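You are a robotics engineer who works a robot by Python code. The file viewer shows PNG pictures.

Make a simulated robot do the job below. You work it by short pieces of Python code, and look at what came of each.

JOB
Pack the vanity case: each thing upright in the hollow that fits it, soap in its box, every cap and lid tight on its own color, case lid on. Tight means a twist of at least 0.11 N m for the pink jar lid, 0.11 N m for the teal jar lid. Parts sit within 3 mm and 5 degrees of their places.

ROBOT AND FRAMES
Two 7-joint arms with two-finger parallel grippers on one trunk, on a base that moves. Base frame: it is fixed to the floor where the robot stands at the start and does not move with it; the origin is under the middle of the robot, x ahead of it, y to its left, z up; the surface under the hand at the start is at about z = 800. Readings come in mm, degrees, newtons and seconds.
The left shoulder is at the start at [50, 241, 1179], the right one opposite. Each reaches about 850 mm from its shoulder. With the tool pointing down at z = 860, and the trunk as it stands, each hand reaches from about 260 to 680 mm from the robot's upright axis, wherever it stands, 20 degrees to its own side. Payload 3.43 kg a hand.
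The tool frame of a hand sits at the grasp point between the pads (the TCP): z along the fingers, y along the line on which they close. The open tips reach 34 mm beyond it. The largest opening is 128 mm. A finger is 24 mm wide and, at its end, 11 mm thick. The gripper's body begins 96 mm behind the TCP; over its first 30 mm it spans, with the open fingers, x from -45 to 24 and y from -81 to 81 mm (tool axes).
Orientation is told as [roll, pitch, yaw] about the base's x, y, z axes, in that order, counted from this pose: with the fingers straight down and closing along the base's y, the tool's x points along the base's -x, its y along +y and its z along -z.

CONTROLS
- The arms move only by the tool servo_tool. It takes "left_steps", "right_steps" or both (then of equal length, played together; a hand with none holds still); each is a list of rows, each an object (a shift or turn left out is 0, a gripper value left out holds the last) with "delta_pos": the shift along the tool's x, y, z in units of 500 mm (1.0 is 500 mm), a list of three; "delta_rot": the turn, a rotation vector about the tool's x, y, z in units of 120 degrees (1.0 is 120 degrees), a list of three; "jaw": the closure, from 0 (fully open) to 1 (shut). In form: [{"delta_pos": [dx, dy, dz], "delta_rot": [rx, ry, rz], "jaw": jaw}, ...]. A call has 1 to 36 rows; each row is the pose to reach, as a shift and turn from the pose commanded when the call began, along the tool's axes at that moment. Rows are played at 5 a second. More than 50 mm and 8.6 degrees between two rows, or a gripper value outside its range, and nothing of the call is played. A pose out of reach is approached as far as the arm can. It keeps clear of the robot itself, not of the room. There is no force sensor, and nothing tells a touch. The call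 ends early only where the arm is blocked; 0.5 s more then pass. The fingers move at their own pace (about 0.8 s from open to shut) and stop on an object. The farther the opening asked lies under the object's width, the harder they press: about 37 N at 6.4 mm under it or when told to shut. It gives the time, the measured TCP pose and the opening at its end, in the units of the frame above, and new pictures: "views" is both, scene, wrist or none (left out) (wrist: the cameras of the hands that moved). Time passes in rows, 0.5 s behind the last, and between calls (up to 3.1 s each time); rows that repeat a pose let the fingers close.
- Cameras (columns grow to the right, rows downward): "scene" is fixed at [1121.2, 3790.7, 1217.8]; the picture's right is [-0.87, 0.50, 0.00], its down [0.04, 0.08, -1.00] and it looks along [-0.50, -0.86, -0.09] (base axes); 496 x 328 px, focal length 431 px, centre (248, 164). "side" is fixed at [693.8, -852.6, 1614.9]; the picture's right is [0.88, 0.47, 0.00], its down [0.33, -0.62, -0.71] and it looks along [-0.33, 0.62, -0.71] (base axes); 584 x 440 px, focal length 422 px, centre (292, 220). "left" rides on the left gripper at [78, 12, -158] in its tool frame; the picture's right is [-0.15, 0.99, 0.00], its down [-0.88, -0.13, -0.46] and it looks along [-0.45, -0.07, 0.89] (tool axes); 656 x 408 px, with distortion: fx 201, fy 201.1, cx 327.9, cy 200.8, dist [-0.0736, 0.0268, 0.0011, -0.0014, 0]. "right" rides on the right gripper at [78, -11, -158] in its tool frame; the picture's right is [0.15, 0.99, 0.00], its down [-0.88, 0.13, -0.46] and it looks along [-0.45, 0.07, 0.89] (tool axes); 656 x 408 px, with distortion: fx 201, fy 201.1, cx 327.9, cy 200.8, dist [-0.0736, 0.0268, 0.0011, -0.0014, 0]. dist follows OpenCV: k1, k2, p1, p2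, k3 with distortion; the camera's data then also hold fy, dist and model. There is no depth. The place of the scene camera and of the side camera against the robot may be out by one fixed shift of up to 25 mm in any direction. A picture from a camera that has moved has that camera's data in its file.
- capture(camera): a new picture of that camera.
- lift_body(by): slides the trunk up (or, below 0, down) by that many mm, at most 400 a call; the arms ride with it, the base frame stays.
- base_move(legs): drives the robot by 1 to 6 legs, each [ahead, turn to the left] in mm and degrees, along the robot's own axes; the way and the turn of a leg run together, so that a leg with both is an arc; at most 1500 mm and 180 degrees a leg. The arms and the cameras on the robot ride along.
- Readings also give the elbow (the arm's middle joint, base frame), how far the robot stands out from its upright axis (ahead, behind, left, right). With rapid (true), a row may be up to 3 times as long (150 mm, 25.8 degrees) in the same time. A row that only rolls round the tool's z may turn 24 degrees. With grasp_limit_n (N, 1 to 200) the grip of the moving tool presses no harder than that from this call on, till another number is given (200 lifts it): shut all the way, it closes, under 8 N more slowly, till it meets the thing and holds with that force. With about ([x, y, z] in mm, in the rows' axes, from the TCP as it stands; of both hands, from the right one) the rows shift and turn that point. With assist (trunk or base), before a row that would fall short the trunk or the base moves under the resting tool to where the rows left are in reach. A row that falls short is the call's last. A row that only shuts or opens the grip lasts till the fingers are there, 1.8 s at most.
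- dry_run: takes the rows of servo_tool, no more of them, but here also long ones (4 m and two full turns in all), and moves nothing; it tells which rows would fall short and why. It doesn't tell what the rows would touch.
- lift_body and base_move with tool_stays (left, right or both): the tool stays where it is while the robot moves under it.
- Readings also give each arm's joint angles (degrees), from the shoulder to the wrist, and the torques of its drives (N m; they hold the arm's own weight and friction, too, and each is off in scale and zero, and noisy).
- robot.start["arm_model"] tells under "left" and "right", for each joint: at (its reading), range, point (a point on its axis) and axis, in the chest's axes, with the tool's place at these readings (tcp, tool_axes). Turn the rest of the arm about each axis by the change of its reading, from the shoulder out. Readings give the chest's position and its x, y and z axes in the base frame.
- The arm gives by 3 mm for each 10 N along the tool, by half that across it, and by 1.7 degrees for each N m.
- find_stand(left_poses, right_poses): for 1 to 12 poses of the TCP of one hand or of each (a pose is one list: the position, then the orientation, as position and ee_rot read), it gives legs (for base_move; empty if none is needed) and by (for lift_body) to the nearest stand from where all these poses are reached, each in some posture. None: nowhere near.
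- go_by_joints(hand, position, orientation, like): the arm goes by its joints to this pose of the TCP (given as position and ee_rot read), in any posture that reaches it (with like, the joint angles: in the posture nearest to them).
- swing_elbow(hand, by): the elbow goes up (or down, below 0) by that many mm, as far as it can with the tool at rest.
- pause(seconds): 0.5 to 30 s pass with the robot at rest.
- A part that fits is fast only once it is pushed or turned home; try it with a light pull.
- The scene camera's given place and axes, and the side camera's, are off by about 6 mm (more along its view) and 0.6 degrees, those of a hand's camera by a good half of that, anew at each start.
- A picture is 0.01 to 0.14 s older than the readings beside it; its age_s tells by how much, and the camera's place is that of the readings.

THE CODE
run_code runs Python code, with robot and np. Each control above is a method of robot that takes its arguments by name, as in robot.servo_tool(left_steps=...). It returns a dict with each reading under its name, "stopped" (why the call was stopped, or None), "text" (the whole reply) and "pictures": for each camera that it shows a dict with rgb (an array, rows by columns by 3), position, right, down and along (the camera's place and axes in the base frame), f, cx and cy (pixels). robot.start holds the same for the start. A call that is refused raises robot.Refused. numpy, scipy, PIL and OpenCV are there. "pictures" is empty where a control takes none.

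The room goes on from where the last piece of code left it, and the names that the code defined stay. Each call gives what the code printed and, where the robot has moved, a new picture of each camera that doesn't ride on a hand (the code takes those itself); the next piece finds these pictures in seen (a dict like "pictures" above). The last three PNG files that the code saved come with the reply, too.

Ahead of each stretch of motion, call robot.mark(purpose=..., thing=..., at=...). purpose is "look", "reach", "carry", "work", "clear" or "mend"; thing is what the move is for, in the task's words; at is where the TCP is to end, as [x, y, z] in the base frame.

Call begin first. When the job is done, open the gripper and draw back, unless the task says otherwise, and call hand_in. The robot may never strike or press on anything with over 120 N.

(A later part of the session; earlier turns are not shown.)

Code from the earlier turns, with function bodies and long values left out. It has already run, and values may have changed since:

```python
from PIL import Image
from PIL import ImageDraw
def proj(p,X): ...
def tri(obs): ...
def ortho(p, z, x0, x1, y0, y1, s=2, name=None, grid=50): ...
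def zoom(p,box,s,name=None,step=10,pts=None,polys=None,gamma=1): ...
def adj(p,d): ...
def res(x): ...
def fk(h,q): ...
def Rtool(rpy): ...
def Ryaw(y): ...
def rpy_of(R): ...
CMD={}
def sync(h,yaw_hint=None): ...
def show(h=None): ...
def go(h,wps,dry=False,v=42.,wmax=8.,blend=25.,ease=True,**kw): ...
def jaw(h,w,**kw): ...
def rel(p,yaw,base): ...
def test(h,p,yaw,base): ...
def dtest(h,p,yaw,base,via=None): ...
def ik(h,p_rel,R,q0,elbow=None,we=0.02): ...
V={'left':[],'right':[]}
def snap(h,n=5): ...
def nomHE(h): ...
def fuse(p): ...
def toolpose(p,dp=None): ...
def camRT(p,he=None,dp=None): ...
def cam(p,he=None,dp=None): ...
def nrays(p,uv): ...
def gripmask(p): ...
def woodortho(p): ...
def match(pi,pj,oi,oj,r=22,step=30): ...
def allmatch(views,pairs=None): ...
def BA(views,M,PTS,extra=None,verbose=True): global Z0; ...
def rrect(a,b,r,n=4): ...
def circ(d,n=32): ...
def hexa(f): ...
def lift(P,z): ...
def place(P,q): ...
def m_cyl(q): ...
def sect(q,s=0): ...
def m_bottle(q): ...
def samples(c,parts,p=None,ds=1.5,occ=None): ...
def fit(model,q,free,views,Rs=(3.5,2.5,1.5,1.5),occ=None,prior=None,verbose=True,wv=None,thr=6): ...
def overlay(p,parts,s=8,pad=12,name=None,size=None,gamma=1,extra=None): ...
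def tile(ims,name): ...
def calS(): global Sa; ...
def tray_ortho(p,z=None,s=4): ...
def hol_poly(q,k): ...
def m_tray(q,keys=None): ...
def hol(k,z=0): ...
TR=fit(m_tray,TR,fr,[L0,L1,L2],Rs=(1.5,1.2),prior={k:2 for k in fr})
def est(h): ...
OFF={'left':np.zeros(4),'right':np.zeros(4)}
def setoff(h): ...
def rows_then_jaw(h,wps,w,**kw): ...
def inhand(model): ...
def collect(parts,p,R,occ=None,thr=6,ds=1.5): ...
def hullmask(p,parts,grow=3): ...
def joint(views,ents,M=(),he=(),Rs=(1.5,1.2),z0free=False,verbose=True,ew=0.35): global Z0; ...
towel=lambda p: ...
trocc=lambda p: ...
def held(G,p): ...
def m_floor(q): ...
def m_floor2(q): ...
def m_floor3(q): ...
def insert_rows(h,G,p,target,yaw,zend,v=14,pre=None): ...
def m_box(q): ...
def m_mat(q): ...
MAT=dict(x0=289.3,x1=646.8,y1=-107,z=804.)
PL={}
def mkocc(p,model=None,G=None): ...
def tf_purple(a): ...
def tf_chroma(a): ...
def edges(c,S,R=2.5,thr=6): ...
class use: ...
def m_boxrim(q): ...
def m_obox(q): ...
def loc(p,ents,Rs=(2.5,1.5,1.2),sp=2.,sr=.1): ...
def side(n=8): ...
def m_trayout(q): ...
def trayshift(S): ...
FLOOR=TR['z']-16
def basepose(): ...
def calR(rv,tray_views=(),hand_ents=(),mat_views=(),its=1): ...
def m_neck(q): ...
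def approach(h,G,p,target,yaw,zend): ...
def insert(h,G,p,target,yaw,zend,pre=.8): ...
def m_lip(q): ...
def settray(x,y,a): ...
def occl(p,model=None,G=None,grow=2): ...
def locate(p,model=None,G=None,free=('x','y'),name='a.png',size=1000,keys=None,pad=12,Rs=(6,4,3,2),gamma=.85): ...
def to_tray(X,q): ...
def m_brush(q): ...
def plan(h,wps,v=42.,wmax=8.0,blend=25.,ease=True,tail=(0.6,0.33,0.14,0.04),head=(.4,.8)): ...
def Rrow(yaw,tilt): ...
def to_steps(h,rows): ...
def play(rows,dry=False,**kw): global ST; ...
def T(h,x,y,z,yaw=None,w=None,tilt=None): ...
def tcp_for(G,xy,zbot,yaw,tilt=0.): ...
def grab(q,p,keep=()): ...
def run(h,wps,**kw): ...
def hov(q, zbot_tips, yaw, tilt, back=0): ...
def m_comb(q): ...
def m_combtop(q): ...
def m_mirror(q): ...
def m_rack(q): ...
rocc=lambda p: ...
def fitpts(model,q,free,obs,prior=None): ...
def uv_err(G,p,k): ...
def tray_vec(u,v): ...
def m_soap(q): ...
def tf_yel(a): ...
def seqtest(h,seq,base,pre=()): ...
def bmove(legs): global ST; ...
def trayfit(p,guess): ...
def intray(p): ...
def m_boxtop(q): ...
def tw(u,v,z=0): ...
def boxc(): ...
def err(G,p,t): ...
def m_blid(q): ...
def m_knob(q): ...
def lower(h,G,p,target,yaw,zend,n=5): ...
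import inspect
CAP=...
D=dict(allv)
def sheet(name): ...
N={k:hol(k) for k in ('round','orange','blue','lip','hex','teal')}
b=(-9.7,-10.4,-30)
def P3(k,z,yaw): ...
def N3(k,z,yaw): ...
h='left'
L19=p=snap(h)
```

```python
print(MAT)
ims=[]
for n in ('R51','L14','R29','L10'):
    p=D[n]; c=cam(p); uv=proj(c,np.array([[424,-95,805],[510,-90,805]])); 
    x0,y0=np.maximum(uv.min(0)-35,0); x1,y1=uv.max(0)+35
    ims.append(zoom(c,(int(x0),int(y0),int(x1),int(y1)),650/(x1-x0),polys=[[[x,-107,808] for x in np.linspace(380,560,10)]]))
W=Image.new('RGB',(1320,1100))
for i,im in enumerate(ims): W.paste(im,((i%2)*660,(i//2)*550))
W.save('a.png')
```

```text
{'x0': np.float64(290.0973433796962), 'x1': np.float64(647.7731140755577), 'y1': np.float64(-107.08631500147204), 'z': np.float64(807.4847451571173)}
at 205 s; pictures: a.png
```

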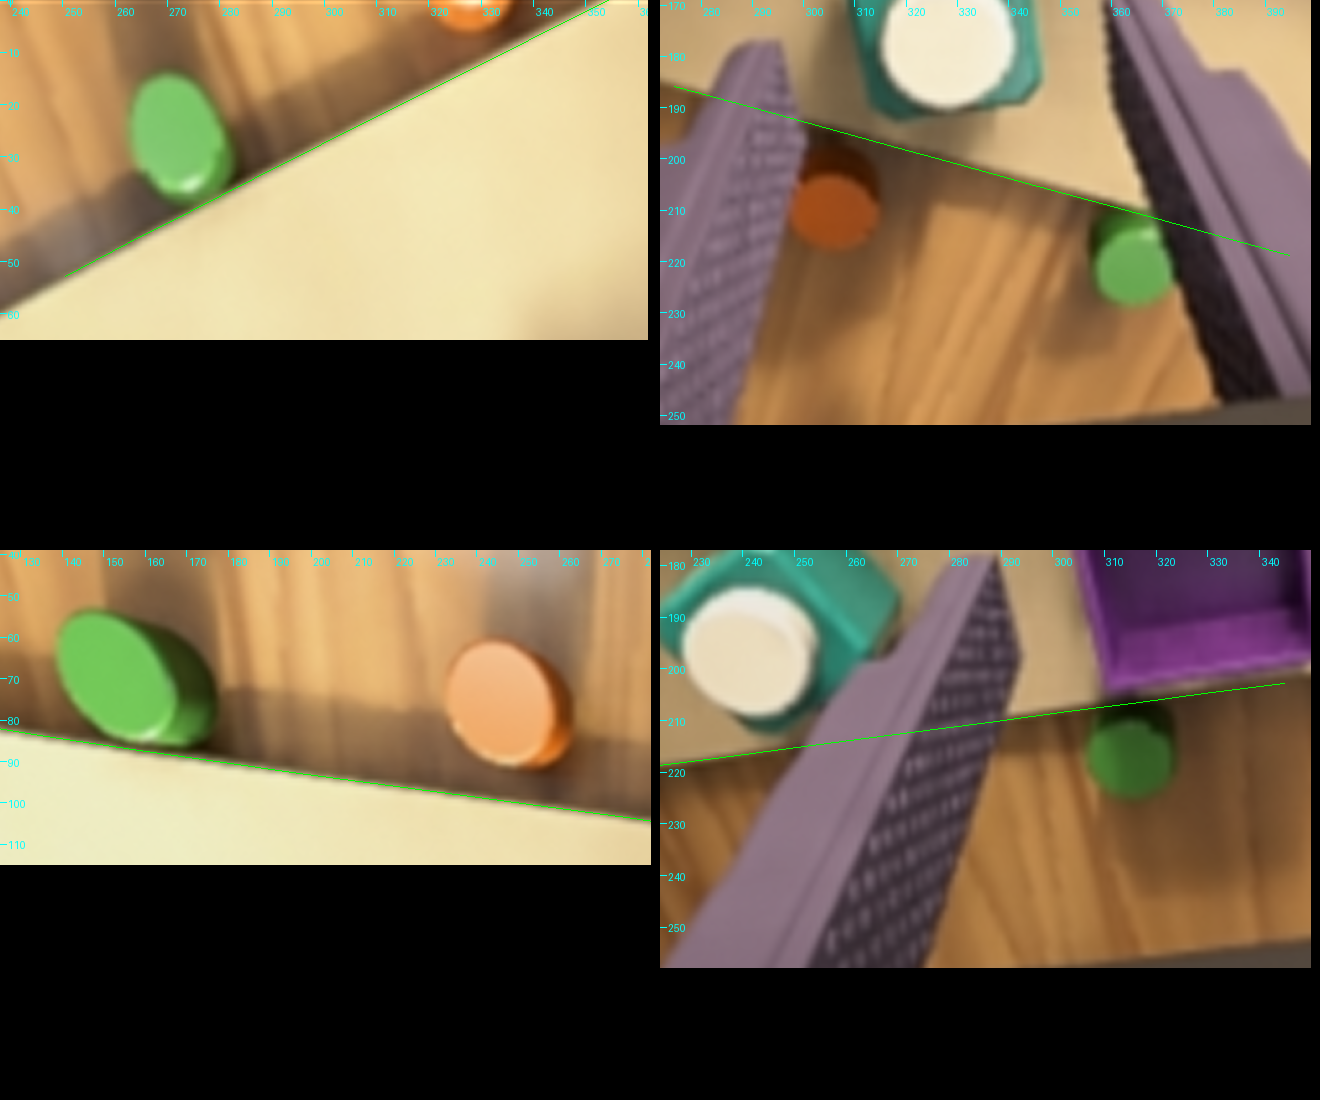

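```python
h='left'; q=CAP['orange']
robot.mark(purpose='reach',thing='orange cap',at=[510.4,-86.5,837])
ok=run(h,[(q['x']-5,q['y']+40,935,95,44),(q['x'],q['y'],868,90,40)],blend=60)
L20=p=snap(h); setoff(h)
q2=fit(m_cyl,q,['x','y'],[p],Rs=(2.5,1.5,1.5))
overlay(p,m_cyl(q2),size=700,pad=40,name='a.png')
```

```text
12 rows: every row is in reach
left pos [509.0, -87.8, 868.0] rot [0.1, -0.1, 89.9] w 40.1 | cmd [510.4 -86.5 868. ] 90.0 
   q [93.5, 38.2, -109.0, 93.8, -88.1, 73.1, -5.0] tau [13.42, 0.27, 6.02, -0.56, 0.09, -0.07, -0.08]
t 208.6 stopped None base [-9.6, -11.1, -30.1] chest [-8.6, -10.0, 1181.3]
est [509.35 -87.38 868.1 ] [ 1.200e-01 -2.000e-02  8.991e+01] off [-1.08 -0.88  0.1  -0.09]
{'x': 510.82, 'y': -87.93} n [48] rms 0.48
at 209 s; pictures: scene, side, a.png
```

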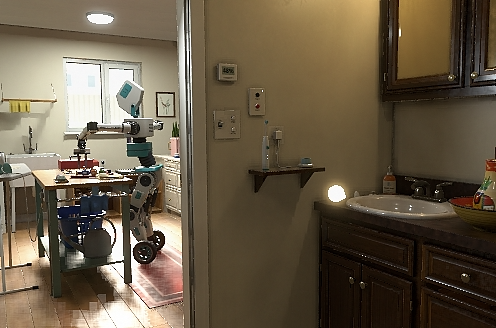

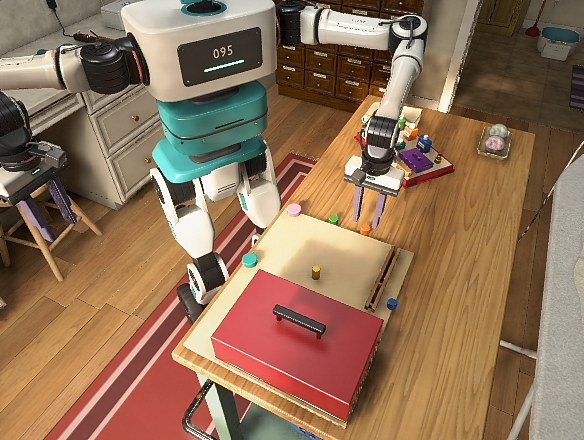

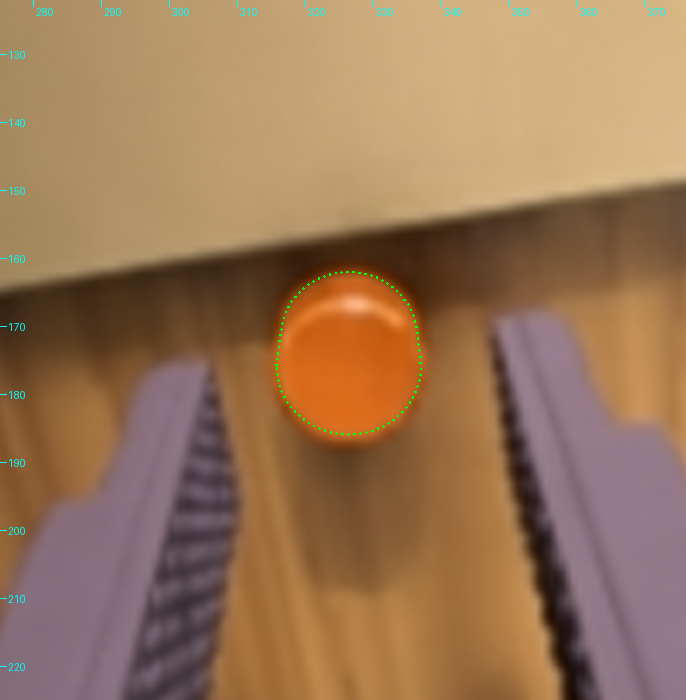

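```python
with use(tf_chroma):
    q3=fit(m_cyl,q2,['x','y','d','h'],[p],Rs=(2,1.5,1.5))
    q4=fit(m_cyl,q2,['x','y','d','h'],[p,D['L3'],D['L14'],D['L2']],Rs=(2,1.5,1.5))
overlay(p,m_cyl(q3),size=600,pad=10,name='a.png')
```

```text
{'x': 511.17, 'y': -86.64, 'd': 26.97, 'h': 14.1} n [53] rms 0.7
{'x': 511.06, 'y': -86.25, 'd': 26.41, 'h': 13.53} n [52, 71, 26, 53] rms 0.7
at 209 s; pictures: a.png
```

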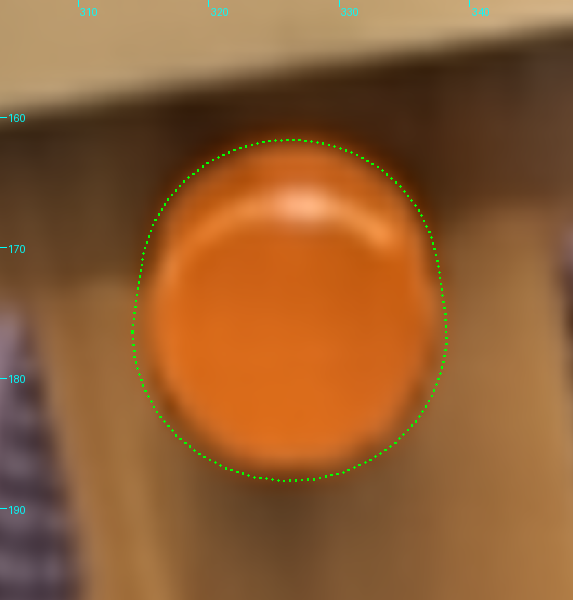

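```python
q=CAP['orange']; q.update(x=511.0,y=-87.2)
rows=rows_then_jaw(h,[T(h,q['x'],q['y'],837,90,36)],0,v=16)
play({h:rows},grasp_limit_n=30); show(h)
L21=p=snap(h); setoff(h)
G=grab(q,p); print(G)
overlay(p,inhand(m_cyl)(G,p),size=700,pad=25,name='a.png')
```

```text
left pos [508.7, -87.1, 836.5] rot [-0.2, 0.1, 90.1] w 23.9 | cmd [512.1 -86.3 836.9] 90.1 
   q [90.2, 37.2, -110.0, 92.3, -90.7, 70.0, -4.7] tau [13.47, 0.41, 5.9, 0.26, 0.05, -0.13, -0.03]
t 210.6 stopped None base [-9.6, -11.1, -30.1] chest [-8.6, -10.0, 1181.3]
est [509.54 -87.13 837.52] [-1.300e-01  6.000e-02  9.006e+01] off [-2.53 -0.81  0.62 -0.03]
{'x': np.float64(-0.03375520981609645), 'y': np.float64(-1.3715995285861668), 'z': np.float64(-37.52541320169269), 'd': 23.6, 'h': 15.5, 'a': np.float64(-90.05627641013064), 'ry': np.float64(-0.06061060128786102), 'rx': np.float64(0.13085064374478328)}
at 211 s; pictures: scene, side, a.png
```

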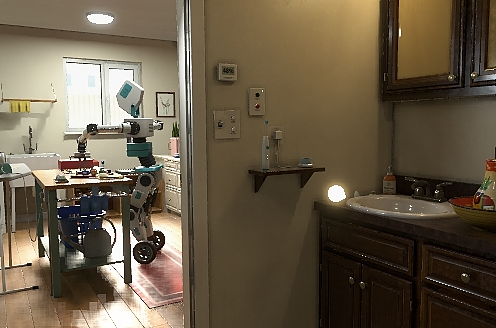

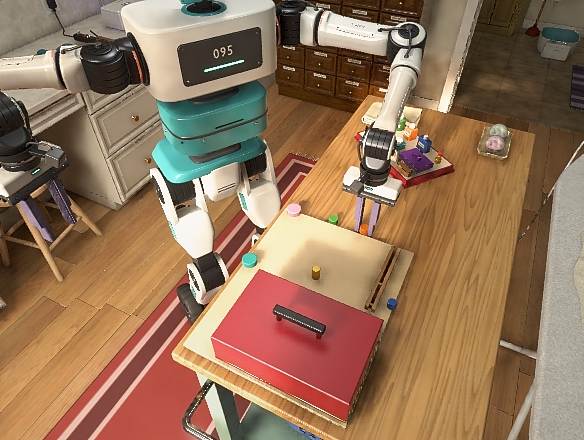

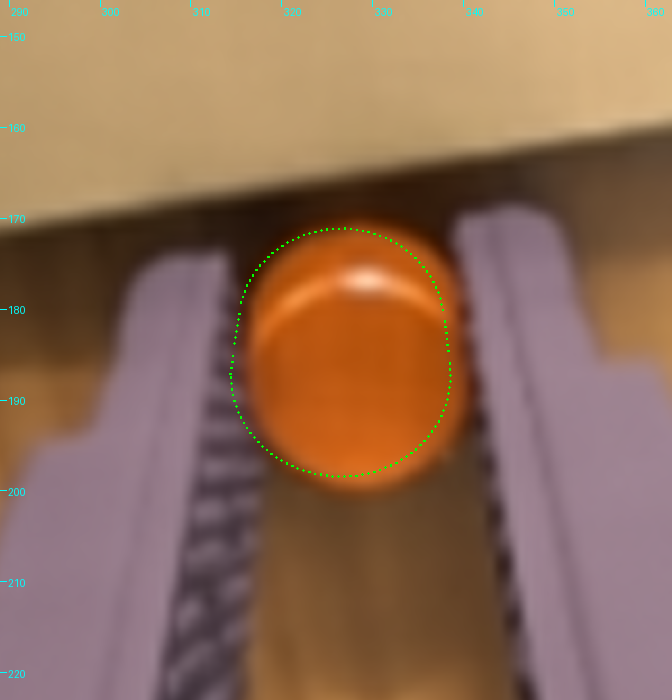

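```python
G.update(y=0,d=24.0,h=16)
joint([],[dict(model=m_cyl,q=G,free=['x','y','h'],views=[p],hand=True,ew=1)],Rs=(2,1.5,1.5))
n=hol('orange'); robot.mark(purpose='carry',thing='orange cap',at=[n[0],n[1],900])
OFF[h]=np.array([-.5,0,.3,0])
ok=run(h,[(511,-86,915,90),T(h,n[0]+3,n[1]-110,955,105),T(h,n[0],n[1],932.5,110)],blend=[50,70])
L22=p=snap(h)
PL['box'].update(l=86.6,w=60.9,h=33.6)
locate(p,m_cyl,G,size=1200)
```

```text
{'x': (0.1, 0.14), 'y': (0.4, 0.26), 'h': (17.34, 0.43)} [17]
16 rows: every row is in reach
left pos [497.5, 353.4, 931.9] rot [0.1, 0.0, 110.0] w 23.7 | cmd [497.8 353.1 932.2] 110.0 
   q [107.6, 112.2, -103.3, 109.1, -95.2, 95.1, -42.5] tau [1.25, -3.77, 6.32, 0.03, 0.14, 0.06, -0.09]
t 214.1 stopped None base [-9.6, -11.1, -30.1] chest [-9.4, -10.5, 1176.8]
Traceback (most recent call last):
  File "code112", line 7, in <module>
    PL['box'].update(l=86.6,w=60.9,h=33.6)
    ^^^^^^^^^^^^^^^^
AttributeError: 'tuple' object has no attribute 'update'
at 214 s; pictures: scene, side
```

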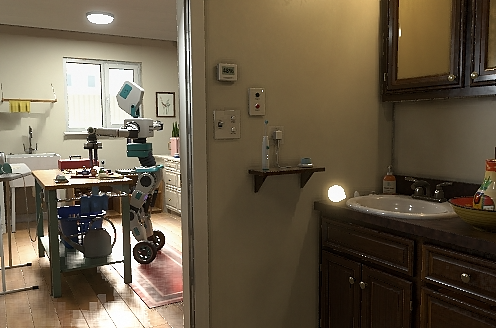

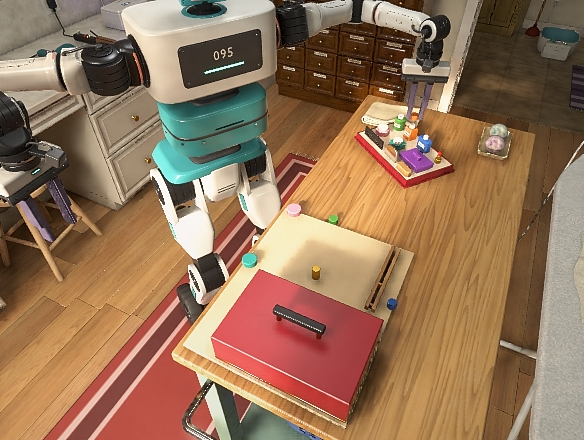

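```python
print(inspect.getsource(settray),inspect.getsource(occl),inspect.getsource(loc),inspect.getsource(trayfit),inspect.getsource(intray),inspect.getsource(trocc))
for k,v in PL.items(): print(k,v[0].__name__,{kk:(round(float(vv),1) if isinstance(vv,(int,float,np.floating)) else vv) for kk,vv in v[1].items()})
PL['box'][1].update(l=86.6,w=60.9,h=33.6)
locate(p,m_cyl,G,size=1200)
```

```text
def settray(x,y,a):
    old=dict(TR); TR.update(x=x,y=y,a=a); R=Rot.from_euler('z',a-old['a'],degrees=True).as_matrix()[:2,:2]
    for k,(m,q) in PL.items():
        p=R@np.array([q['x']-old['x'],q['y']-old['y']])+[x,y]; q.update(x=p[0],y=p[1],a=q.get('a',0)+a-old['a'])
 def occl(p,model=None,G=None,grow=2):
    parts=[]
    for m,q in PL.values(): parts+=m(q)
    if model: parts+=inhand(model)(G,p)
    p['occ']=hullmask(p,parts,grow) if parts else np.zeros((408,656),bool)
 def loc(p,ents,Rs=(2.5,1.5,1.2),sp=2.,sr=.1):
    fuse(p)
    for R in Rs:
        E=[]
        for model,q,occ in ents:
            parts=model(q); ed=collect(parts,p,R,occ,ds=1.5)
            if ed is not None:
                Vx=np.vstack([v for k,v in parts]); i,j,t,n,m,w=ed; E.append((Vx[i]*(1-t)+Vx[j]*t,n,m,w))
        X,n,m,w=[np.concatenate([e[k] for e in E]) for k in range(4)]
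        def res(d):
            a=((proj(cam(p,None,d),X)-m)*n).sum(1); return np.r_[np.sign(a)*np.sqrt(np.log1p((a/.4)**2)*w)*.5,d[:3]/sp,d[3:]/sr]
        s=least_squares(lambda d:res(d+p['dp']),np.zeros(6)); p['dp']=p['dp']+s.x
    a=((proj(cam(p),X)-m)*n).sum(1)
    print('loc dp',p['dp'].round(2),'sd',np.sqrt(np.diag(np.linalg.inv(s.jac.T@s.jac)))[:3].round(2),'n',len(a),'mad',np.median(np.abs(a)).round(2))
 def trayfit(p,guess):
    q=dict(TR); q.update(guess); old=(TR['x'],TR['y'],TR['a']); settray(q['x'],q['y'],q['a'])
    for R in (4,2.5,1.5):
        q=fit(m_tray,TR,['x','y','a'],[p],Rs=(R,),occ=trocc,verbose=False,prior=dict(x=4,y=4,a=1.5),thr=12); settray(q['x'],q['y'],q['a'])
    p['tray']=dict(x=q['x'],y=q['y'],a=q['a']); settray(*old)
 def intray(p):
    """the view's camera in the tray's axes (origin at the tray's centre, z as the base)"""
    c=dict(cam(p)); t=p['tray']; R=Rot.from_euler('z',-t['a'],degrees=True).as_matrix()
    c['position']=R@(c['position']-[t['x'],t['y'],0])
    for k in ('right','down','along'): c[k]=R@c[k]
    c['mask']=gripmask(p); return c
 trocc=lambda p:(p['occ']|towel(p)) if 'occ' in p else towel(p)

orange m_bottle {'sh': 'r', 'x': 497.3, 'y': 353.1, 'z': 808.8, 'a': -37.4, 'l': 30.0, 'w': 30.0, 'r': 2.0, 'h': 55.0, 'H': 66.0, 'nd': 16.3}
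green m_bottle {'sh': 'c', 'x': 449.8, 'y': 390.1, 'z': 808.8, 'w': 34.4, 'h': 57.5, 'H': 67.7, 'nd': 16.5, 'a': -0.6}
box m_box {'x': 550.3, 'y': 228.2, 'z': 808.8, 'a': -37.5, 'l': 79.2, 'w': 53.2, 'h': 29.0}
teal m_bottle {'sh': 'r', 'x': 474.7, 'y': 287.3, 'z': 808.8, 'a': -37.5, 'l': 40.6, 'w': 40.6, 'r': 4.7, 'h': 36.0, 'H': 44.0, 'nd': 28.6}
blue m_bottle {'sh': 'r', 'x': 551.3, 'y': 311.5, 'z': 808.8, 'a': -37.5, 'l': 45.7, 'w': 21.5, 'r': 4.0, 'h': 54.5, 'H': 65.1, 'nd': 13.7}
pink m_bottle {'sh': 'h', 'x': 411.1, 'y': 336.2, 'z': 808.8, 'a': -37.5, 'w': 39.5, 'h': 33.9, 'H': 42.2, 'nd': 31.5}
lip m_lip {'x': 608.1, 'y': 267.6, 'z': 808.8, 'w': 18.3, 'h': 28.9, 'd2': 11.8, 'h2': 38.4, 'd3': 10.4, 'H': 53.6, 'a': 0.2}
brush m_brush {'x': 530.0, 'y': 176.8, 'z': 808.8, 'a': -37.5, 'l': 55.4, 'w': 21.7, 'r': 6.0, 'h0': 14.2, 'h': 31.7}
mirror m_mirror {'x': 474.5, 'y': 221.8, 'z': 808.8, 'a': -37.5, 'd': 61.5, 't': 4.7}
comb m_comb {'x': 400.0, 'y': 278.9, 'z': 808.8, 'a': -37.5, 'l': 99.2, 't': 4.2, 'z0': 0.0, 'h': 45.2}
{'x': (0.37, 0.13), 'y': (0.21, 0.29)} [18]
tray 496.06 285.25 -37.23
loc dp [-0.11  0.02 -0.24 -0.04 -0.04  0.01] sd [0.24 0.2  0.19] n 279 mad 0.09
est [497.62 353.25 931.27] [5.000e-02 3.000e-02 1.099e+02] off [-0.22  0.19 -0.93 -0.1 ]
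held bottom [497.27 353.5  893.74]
at 214 s; pictures: a.png
```

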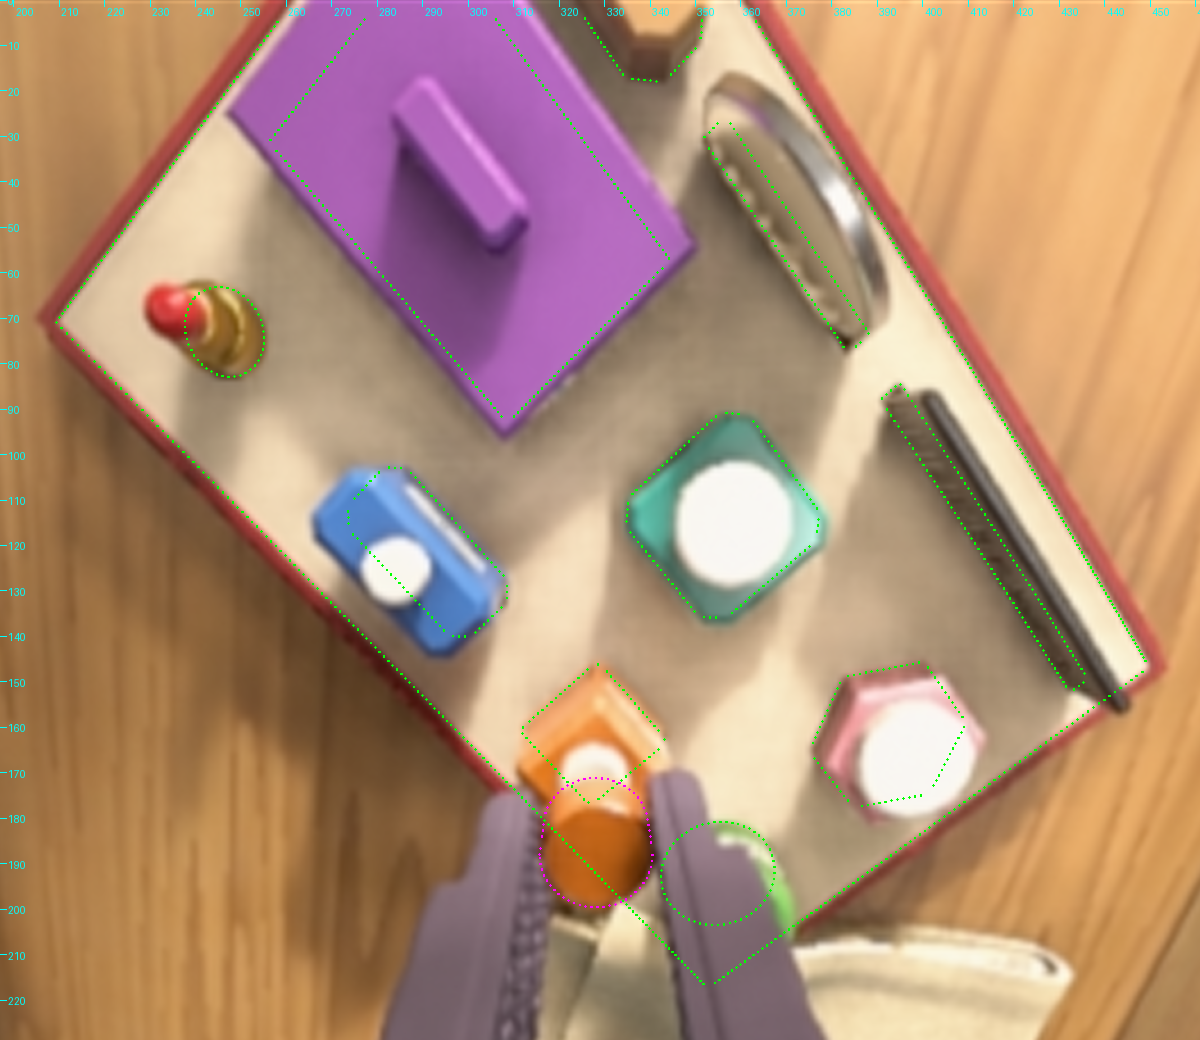

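```python
L22['tray']=dict(x=TR['x'],y=TR['y'],a=TR['a'])
occl(L19); trayfit(L19,{})
for i in (45,46,47,48): 
    p_=V['right'][i]; occl(p_); trayfit(p_,{}); print(i,{k:round(v,2) for k,v in p_['tray'].items()})
print(L19['tray'])
D=dict([('L%d'%i,p) for i,p in enumerate(V['left'])]+[('R%d'%i,p) for i,p in enumerate(V['right'])])
NK=dict(orange=dict(k='orange',h=55,H=66,nd=16.3),green=dict(k='round',h=56,H=66.5,nd=16.7),blue=dict(k='blue',h=54.5,H=65,nd=13.7),teal=dict(k='teal',h=36,H=43.5,nd=28.6),pink=dict(k='hex',h=34,H=42.2,nd=31.5))
def m_nk(q): return [('hull',place(np.vstack([lift(circ(q['nd']),q['h']),lift(circ(q['nd']),q['H']-.5),lift(circ(q['nd']-1.),q['H'])]),q))]
for k,q in NK.items(): q.update(x=TR[q['k']+'_u'],y=TR[q['k']+'_v'],z=FLOOR)
names=['R22','R23','R26','R27','R36','R39','R42','R45','R46','L19','L22']
TV={n:intray(D[n]) for n in names}
W=Image.new('RGB',(len(names)*140,5*140))
for i,(k,q) in enumerate(NK.items()):
    for j,n in enumerate(names):
        try:
            im=overlay(TV[n],m_nk(q),size=138,pad=5); ImageDraw.Draw(im).text((60,125),n,fill=(255,255,0)); W.paste(im,(j*140,i*140))
        except Exception as e: pass
W.save('a.png')
```

```text
45 {'x': np.float64(495.6), 'y': np.float64(286.61), 'a': np.float64(-37.46)}
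46 {'x': np.float64(495.54), 'y': np.float64(286.88), 'a': np.float64(-37.43)}
47 {'x': np.float64(495.53), 'y': np.float64(285.15), 'a': np.float64(-37.4)}
48 {'x': np.float64(494.82), 'y': np.float64(286.4), 'a': np.float64(-37.41)}
{'x': np.float64(497.8561912115933), 'y': np.float64(283.8693314439769), 'a': np.float64(-37.41875932589586)}
at 214 s; pictures: a.png
```

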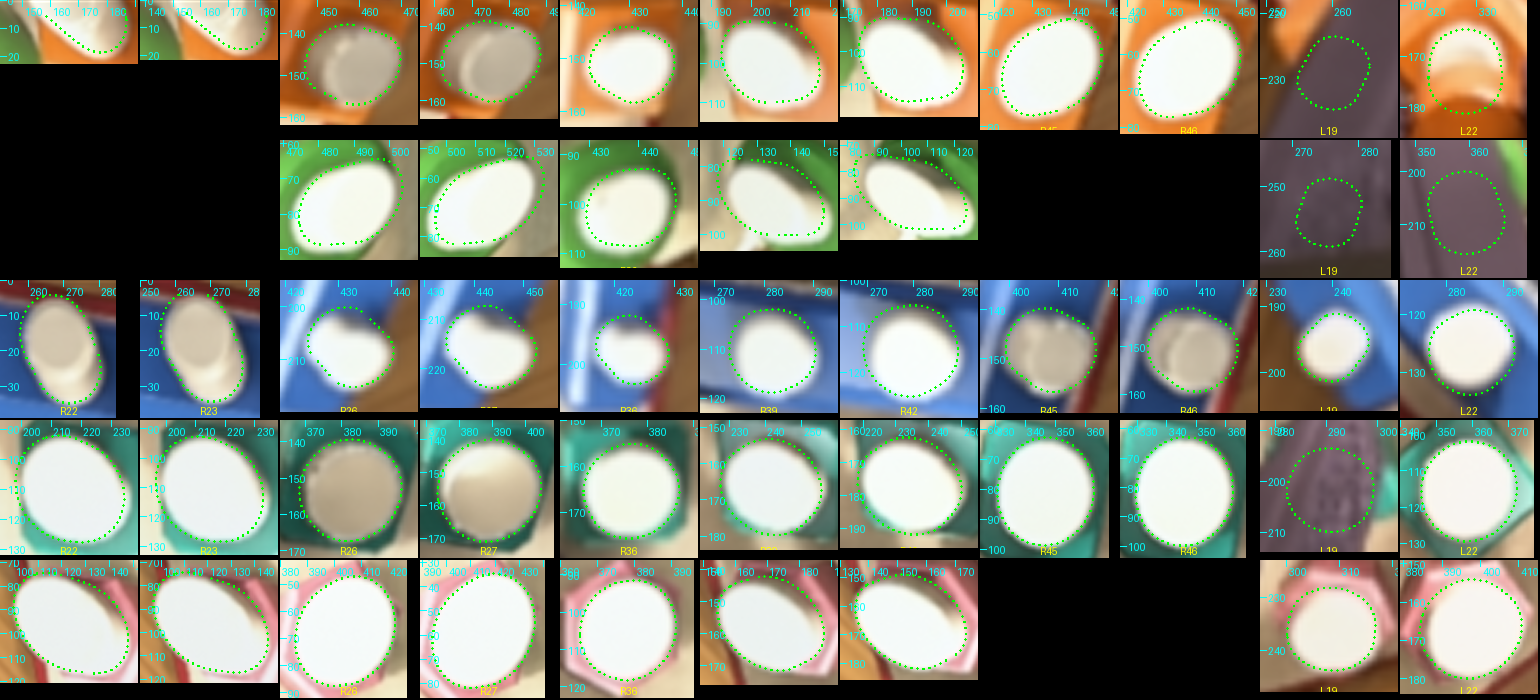

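```python
NV=dict(orange=['R26','R27','R36','R39','R42','R45','R46'],green=['R26','R27','R36','R39','R42'],blue=['R22','R23','R26','R36','R39','R42','R45','R46','L19','L22'],teal=['R22','R23','R26','R27','R36','R39','R45','R46','L22'],pink=['R22','R23','R26','R27','R36','R39','R42','L19','L22'])
for k,q in NK.items():
    print(k,'hollow',round(TR[q['k']+'_u'],2),round(TR[q['k']+'_v'],2)); NK[k]=fit(m_nk,q,['x','y','nd','H','h'],[TV[n] for n in NV[k]],Rs=(2,1.5,1.2),prior=dict(h=1.))
q=NK['orange']; print(fit(m_nk,q,['x','y'],[dict(TV['L22'],mask=TV['L22']['mask']|hullmask(L22,inhand(m_cyl)(G,L22),1))],Rs=(1.5,1.2)))
def nk(k): q=NK[k]; return tw(q['x'],q['y'],FLOOR+q['H'])
def nkq(k): q=dict(NK[k]); q['x'],q['y'],_=nk(k); return q
print(nk('orange'),err(G,L22,nk('orange')))
overlay(L22,m_nk(nkq('orange')),size=800,pad=22,name='a.png',extra=inhand(m_cyl)(G,L22))
```

```text
orange hollow -39.18 54.45
{'x': -39.18, 'y': 53.74, 'nd': 17.72, 'H': 64.77, 'h': 55.54} n [40, 49, 32, 46, 56, 56, 58] rms 0.65
green hollow -99.41 54.92
{'x': -98.39, 'y': 53.64, 'nd': 17.73, 'H': 65.15, 'h': 56.14} n [54, 67, 38, 52, 70] rms 0.64
blue hollow 28.96 54.31
{'x': 29.62, 'y': 53.65, 'nd': 13.71, 'H': 65.15, 'h': 55.46} n [53, 54, 28, 22, 31, 37, 33, 35, 22, 31] rms 0.6
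teal hollow -17.16 -11.55
{'x': -16.78, 'y': -11.36, 'nd': 28.68, 'H': 41.3, 'h': 32.97} n [70, 67, 51, 57, 38, 57, 71, 73, 57] rms 0.67
pink hollow -97.33 -11.38
{'x': -97.63, 'y': -12.03, 'nd': 31.27, 'H': 42.06, 'h': 33.12} n [91, 94, 81, 94, 55, 60, 72, 35, 53] rms 0.61
{'x': -38.52, 'y': 53.81} n [28] rms 0.44
{'k': 'orange', 'h': np.float64(55.53934044341149), 'H': np.float64(64.77046108525577), 'nd': np.float64(17.7241059004019), 'x': np.float64(-38.517585532844), 'y': np.float64(53.80682675176516), 'z': 808.8}
[497.37308695 351.73548962 873.57046109] [  1.15  -1.35 -20.17]
at 214 s; pictures: a.png
```

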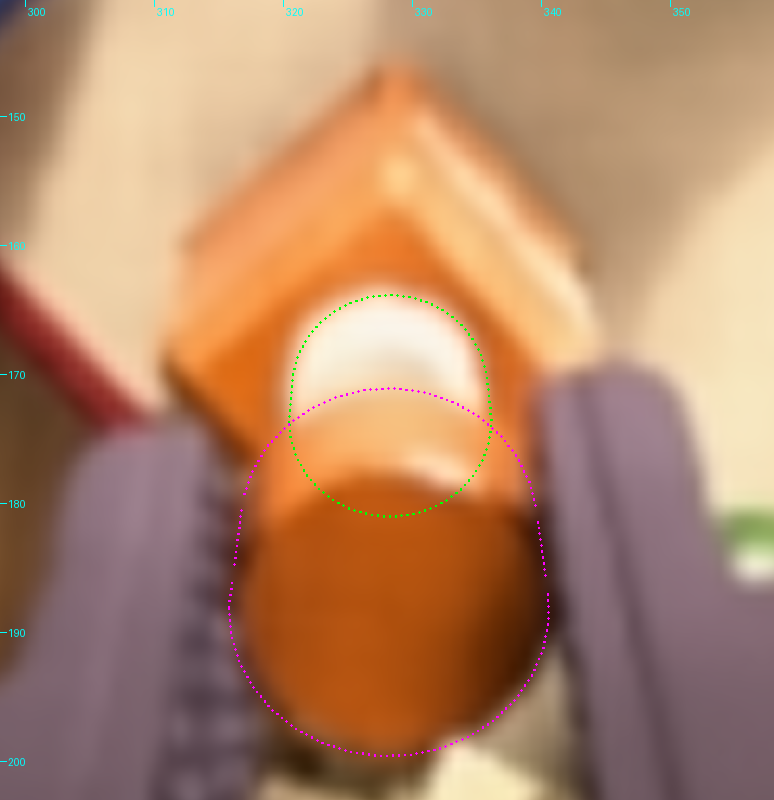

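```python
NK['orange'].update(x=-38.9,y=53.9); G.update(x=.25,y=.15)
tg=nk('orange'); b=held(G,p); tgt=b+(tg-b)*.8
approach(h,G,p,tgt,None,876.3)
L23=p=snap(h); locate(p,m_cyl,G,free=(),name=None); print(err(G,p,nk('orange')))
overlay(p,m_nk(nkq('orange')),size=700,pad=22,name='a.png',extra=inhand(m_cyl)(G,p))
```

```text
correction [  0.26  -1.37 -17.44] yaw 0
left pos [495.0, 351.8, 912.0] rot [0.2, 0.0, 110.0] w 23.7 | cmd [498.1 351.7 914.8] 110.0 
   q [110.0, 112.7, -108.7, 109.1, -97.1, 92.4, -42.5] tau [1.1, -4.08, 6.19, 0.61, 0.01, -0.1, -0.14]
t 215.0 stopped None base [-9.6, -11.1, -30.1] chest [-8.4, -10.1, 1180.0]
tray 494.51 284.91 -37.29
loc dp [-0.17  0.13  0.25 -0.04 -0.04 -0.03] sd [0.23 0.17 0.17] n 285 mad 0.09
est [495.59 351.91 913.16] [1.600e-01 1.000e-02 1.099e+02] off [-2.51  0.22 -1.6  -0.1 ]
held bottom [495.27 352.05 875.63]
[ 1.17  0.03 -2.06]
at 215 s; pictures: scene, side, a.png
```

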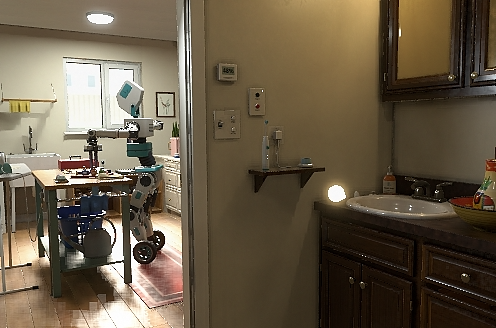

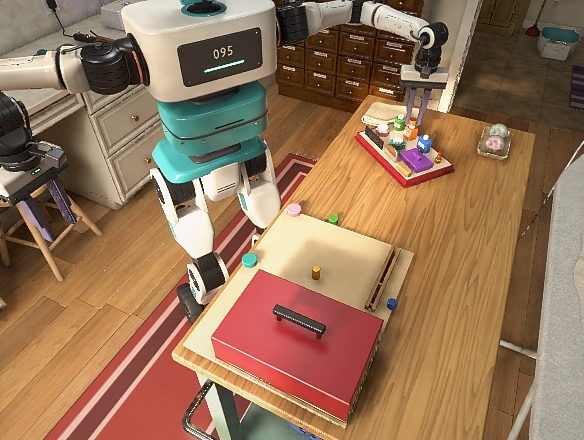

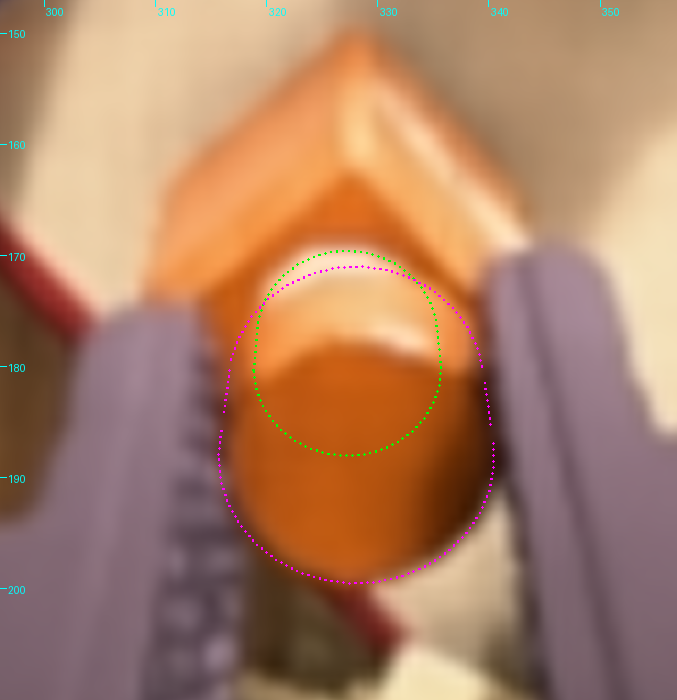

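```python
def toward(G,p,tg,g=.8): b=held(G,p); return b+(np.asarray(tg)-b)*g
lower(h,G,p,toward(G,p,nk('orange'),.85),None,869.5)
L24=p=snap(h); locate(p,m_cyl,G,free=(),name=None); print(err(G,p,nk('orange')))
overlay(p,m_nk(nkq('orange')),size=600,pad=22,name='a.png',extra=inhand(m_cyl)(G,p))
```

```text
correction [ 0.8  -0.58 -6.13] yaw 0
left pos [499.1, 350.5, 907.8] rot [0.1, 0.0, 110.0] w 23.7 | cmd [498.9 351.1 908.6] 110.0 
   q [109.5, 112.1, -109.6, 108.6, -97.2, 91.1, -42.3] tau [1.26, -3.6, 5.94, 0.38, 0.05, -0.18, -0.03]
t 216.2 stopped None base [-9.6, -11.1, -30.1] chest [-8.5, -10.1, 1180.0]
tray 495.97 285.77 -37.29
loc dp [-0.14  0.08 -0.02 -0.04 -0.05 -0.  ] sd [0.22 0.17 0.17] n 289 mad 0.09
est [499.55 351.33 907.89] [1.2000e-01 1.0000e-02 1.0987e+02] off [ 0.65  0.23 -0.74 -0.13]
held bottom [499.25 351.48 870.37]
[-1.69 -0.36  3.2 ]
at 216 s; pictures: scene, side, a.png
```

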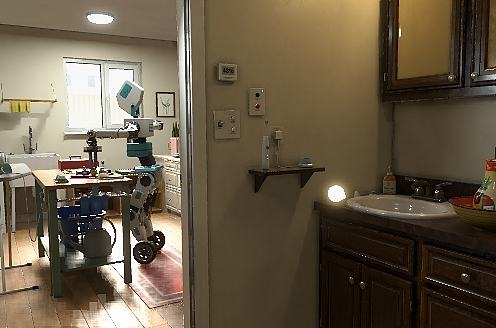

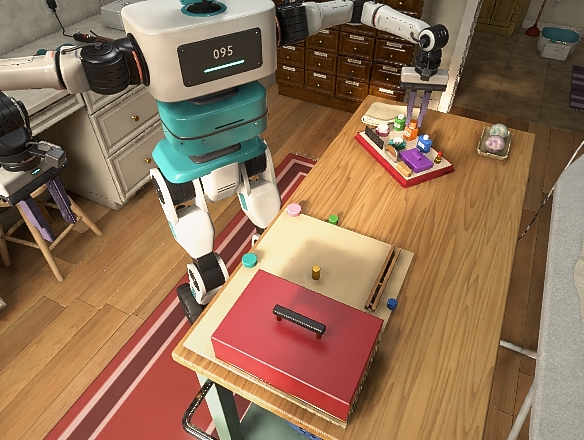

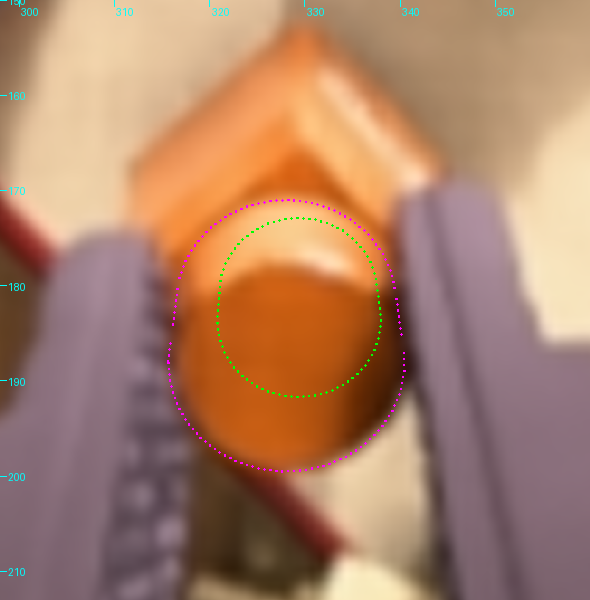

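```python
lower(h,G,p,toward(G,p,nk('orange'),.3),None,864.5)
L25=p=snap(h); locate(p,m_cyl,G,free=(),name=None); print(err(G,p,nk('orange')))
overlay(p,m_nk(nkq('orange')),size=600,pad=22,name='a.png',extra=inhand(m_cyl)(G,p))
```

```text
correction [-0.47  0.22 -5.87] yaw 0
left pos [497.8, 352.0, 902.1] rot [0.1, 0.0, 110.0] w 23.7 | cmd [498.4 351.3 902.8] 110.0 
   q [109.1, 112.3, -110.2, 108.6, -97.4, 90.1, -42.4] tau [1.16, -4.11, 6.02, 0.8, 0.06, -0.15, -0.07]
t 217.5 stopped None base [-9.6, -11.1, -30.1] chest [-8.4, -10.1, 1180.0]
tray 494.95 285.32 -37.2
loc dp [-0.07 -0.02 -0.37 -0.04 -0.05  0.04] sd [0.21 0.16 0.16] n 291 mad 0.09
est [497.51 351.42 902.9 ] [8.0000e-02 8.0000e-02 1.0995e+02] off [-0.92  0.1   0.14 -0.05]
held bottom [497.25 351.54 865.38]
[-0.7  -0.23  8.19]
at 217 s; pictures: scene, side, a.png
```

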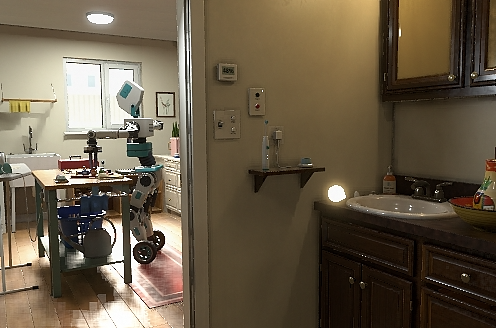

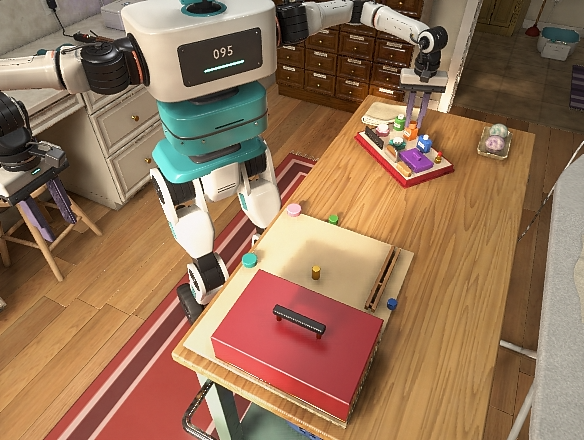

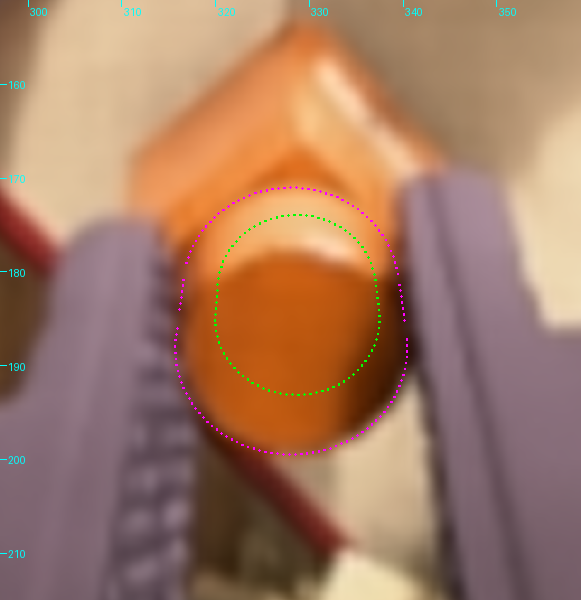

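```python
def dz(h,ds,**kw):
    c=CMD[h]; x,y,z=c['p']; play({h:np.array([[x,y,z+d,c['yaw'],c['w']] for d in ds])},**kw); show(h)
robot.mark(purpose='work',thing='orange cap',at=[497.3,351.5,901])
dz(h,[-2,-4.5,-7,-8])
L26=p=snap(h); locate(p,m_cyl,G,free=(),name=None); print(err(G,p,nk('orange')))
overlay(p,m_nk(nkq('orange')),size=600,pad=22,name='a.png',extra=inhand(m_cyl)(G,p))
```

```text
left pos [498.0, 351.4, 900.7] rot [-0.1, -0.1, 109.9] w 23.7 | cmd [498.4 351.3 894.8] 110.0 
   q [108.8, 112.2, -110.5, 108.6, -97.7, 89.4, -42.3] tau [-1.64, -2.67, 2.23, 0.2, 0.42, -0.54, -0.11]
t 218.4 stopped None base [-9.6, -11.0, -30.1] chest [-9.8, -10.5, 1181.2]
tray 495.42 285.17 -37.2
loc dp [-0.09 -0.01 -0.31 -0.04 -0.05  0.03] sd [0.21 0.16 0.16] n 298 mad 0.08
est [497.93 351.15 901.39] [-1.4000e-01 -8.0000e-02  1.0991e+02] off [-0.5  -0.18  6.63 -0.09]
held bottom [497.77 351.41 863.87]
[-0.73 -0.29  9.7 ]
at 218 s; pictures: scene, side, a.png
```

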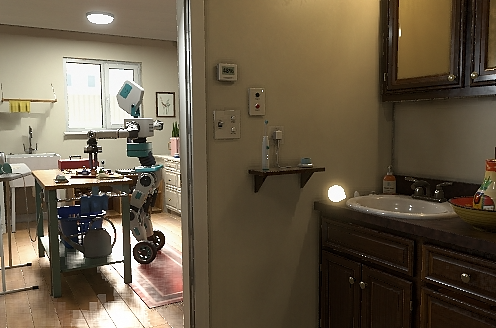

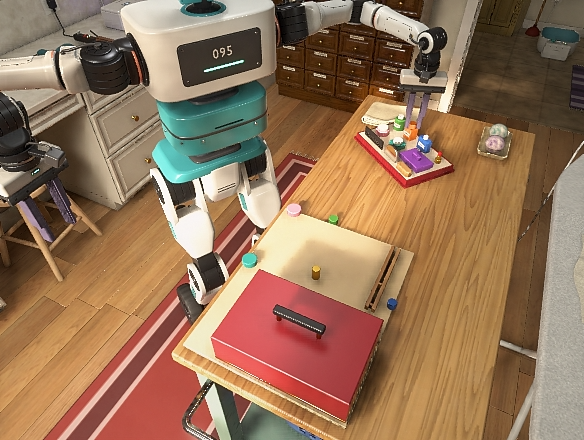

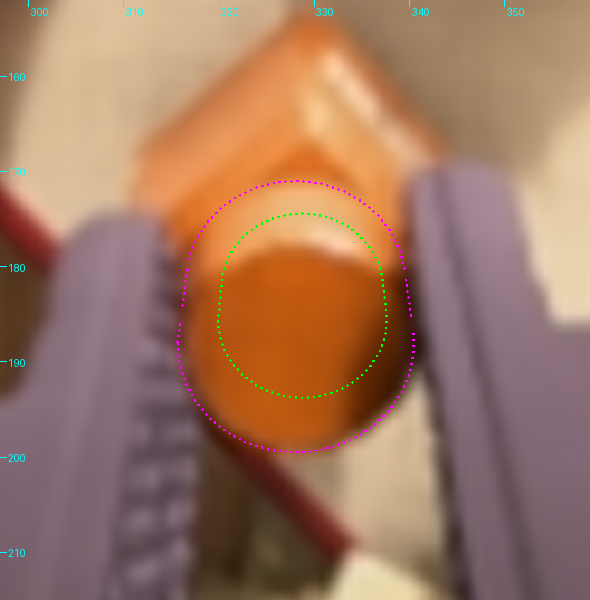

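```python
dz(h,[4,8,12,13.6])
L27=p=snap(h); locate(p,m_cyl,G,free=(),name=None); print(err(G,p,nk('orange')))
def pair(a,b,box=(300,140,360,210),s=10,name='a.png'):
    W=Image.new('RGB',(2*(box[2]-box[0])*s+10,(box[3]-box[1])*s))
    W.paste(zoom(cam(a),box,s),(0,0)); W.paste(zoom(cam(b),box,s),((box[2]-box[0])*s+10,0)); W.save(name)
pair(L26,L27)
```

```text
left pos [497.9, 350.7, 907.6] rot [0.2, 0.0, 109.9] w 23.7 | cmd [498.4 351.3 908.4] 110.0 
   q [108.6, 112.0, -108.9, 108.6, -96.9, 90.9, -42.3] tau [2.17, -4.2, 6.65, 0.22, 0.18, -0.05, -0.07]
t 219.6 stopped None base [-9.6, -11.1, -30.1] chest [-7.9, -10.9, 1180.2]
tray 494.78 284.96 -37.29
loc dp [-0.14  0.1   0.1  -0.04 -0.04 -0.01] sd [0.22 0.17 0.17] n 289 mad 0.09
est [498.22 351.03 908.33] [ 1.6000e-01 -1.0000e-02  1.0988e+02] off [-0.21 -0.3  -0.03 -0.12]
held bottom [497.9  351.18 870.8 ]
[-1.26 -0.68  2.77]
at 220 s; pictures: scene, side, a.png
```

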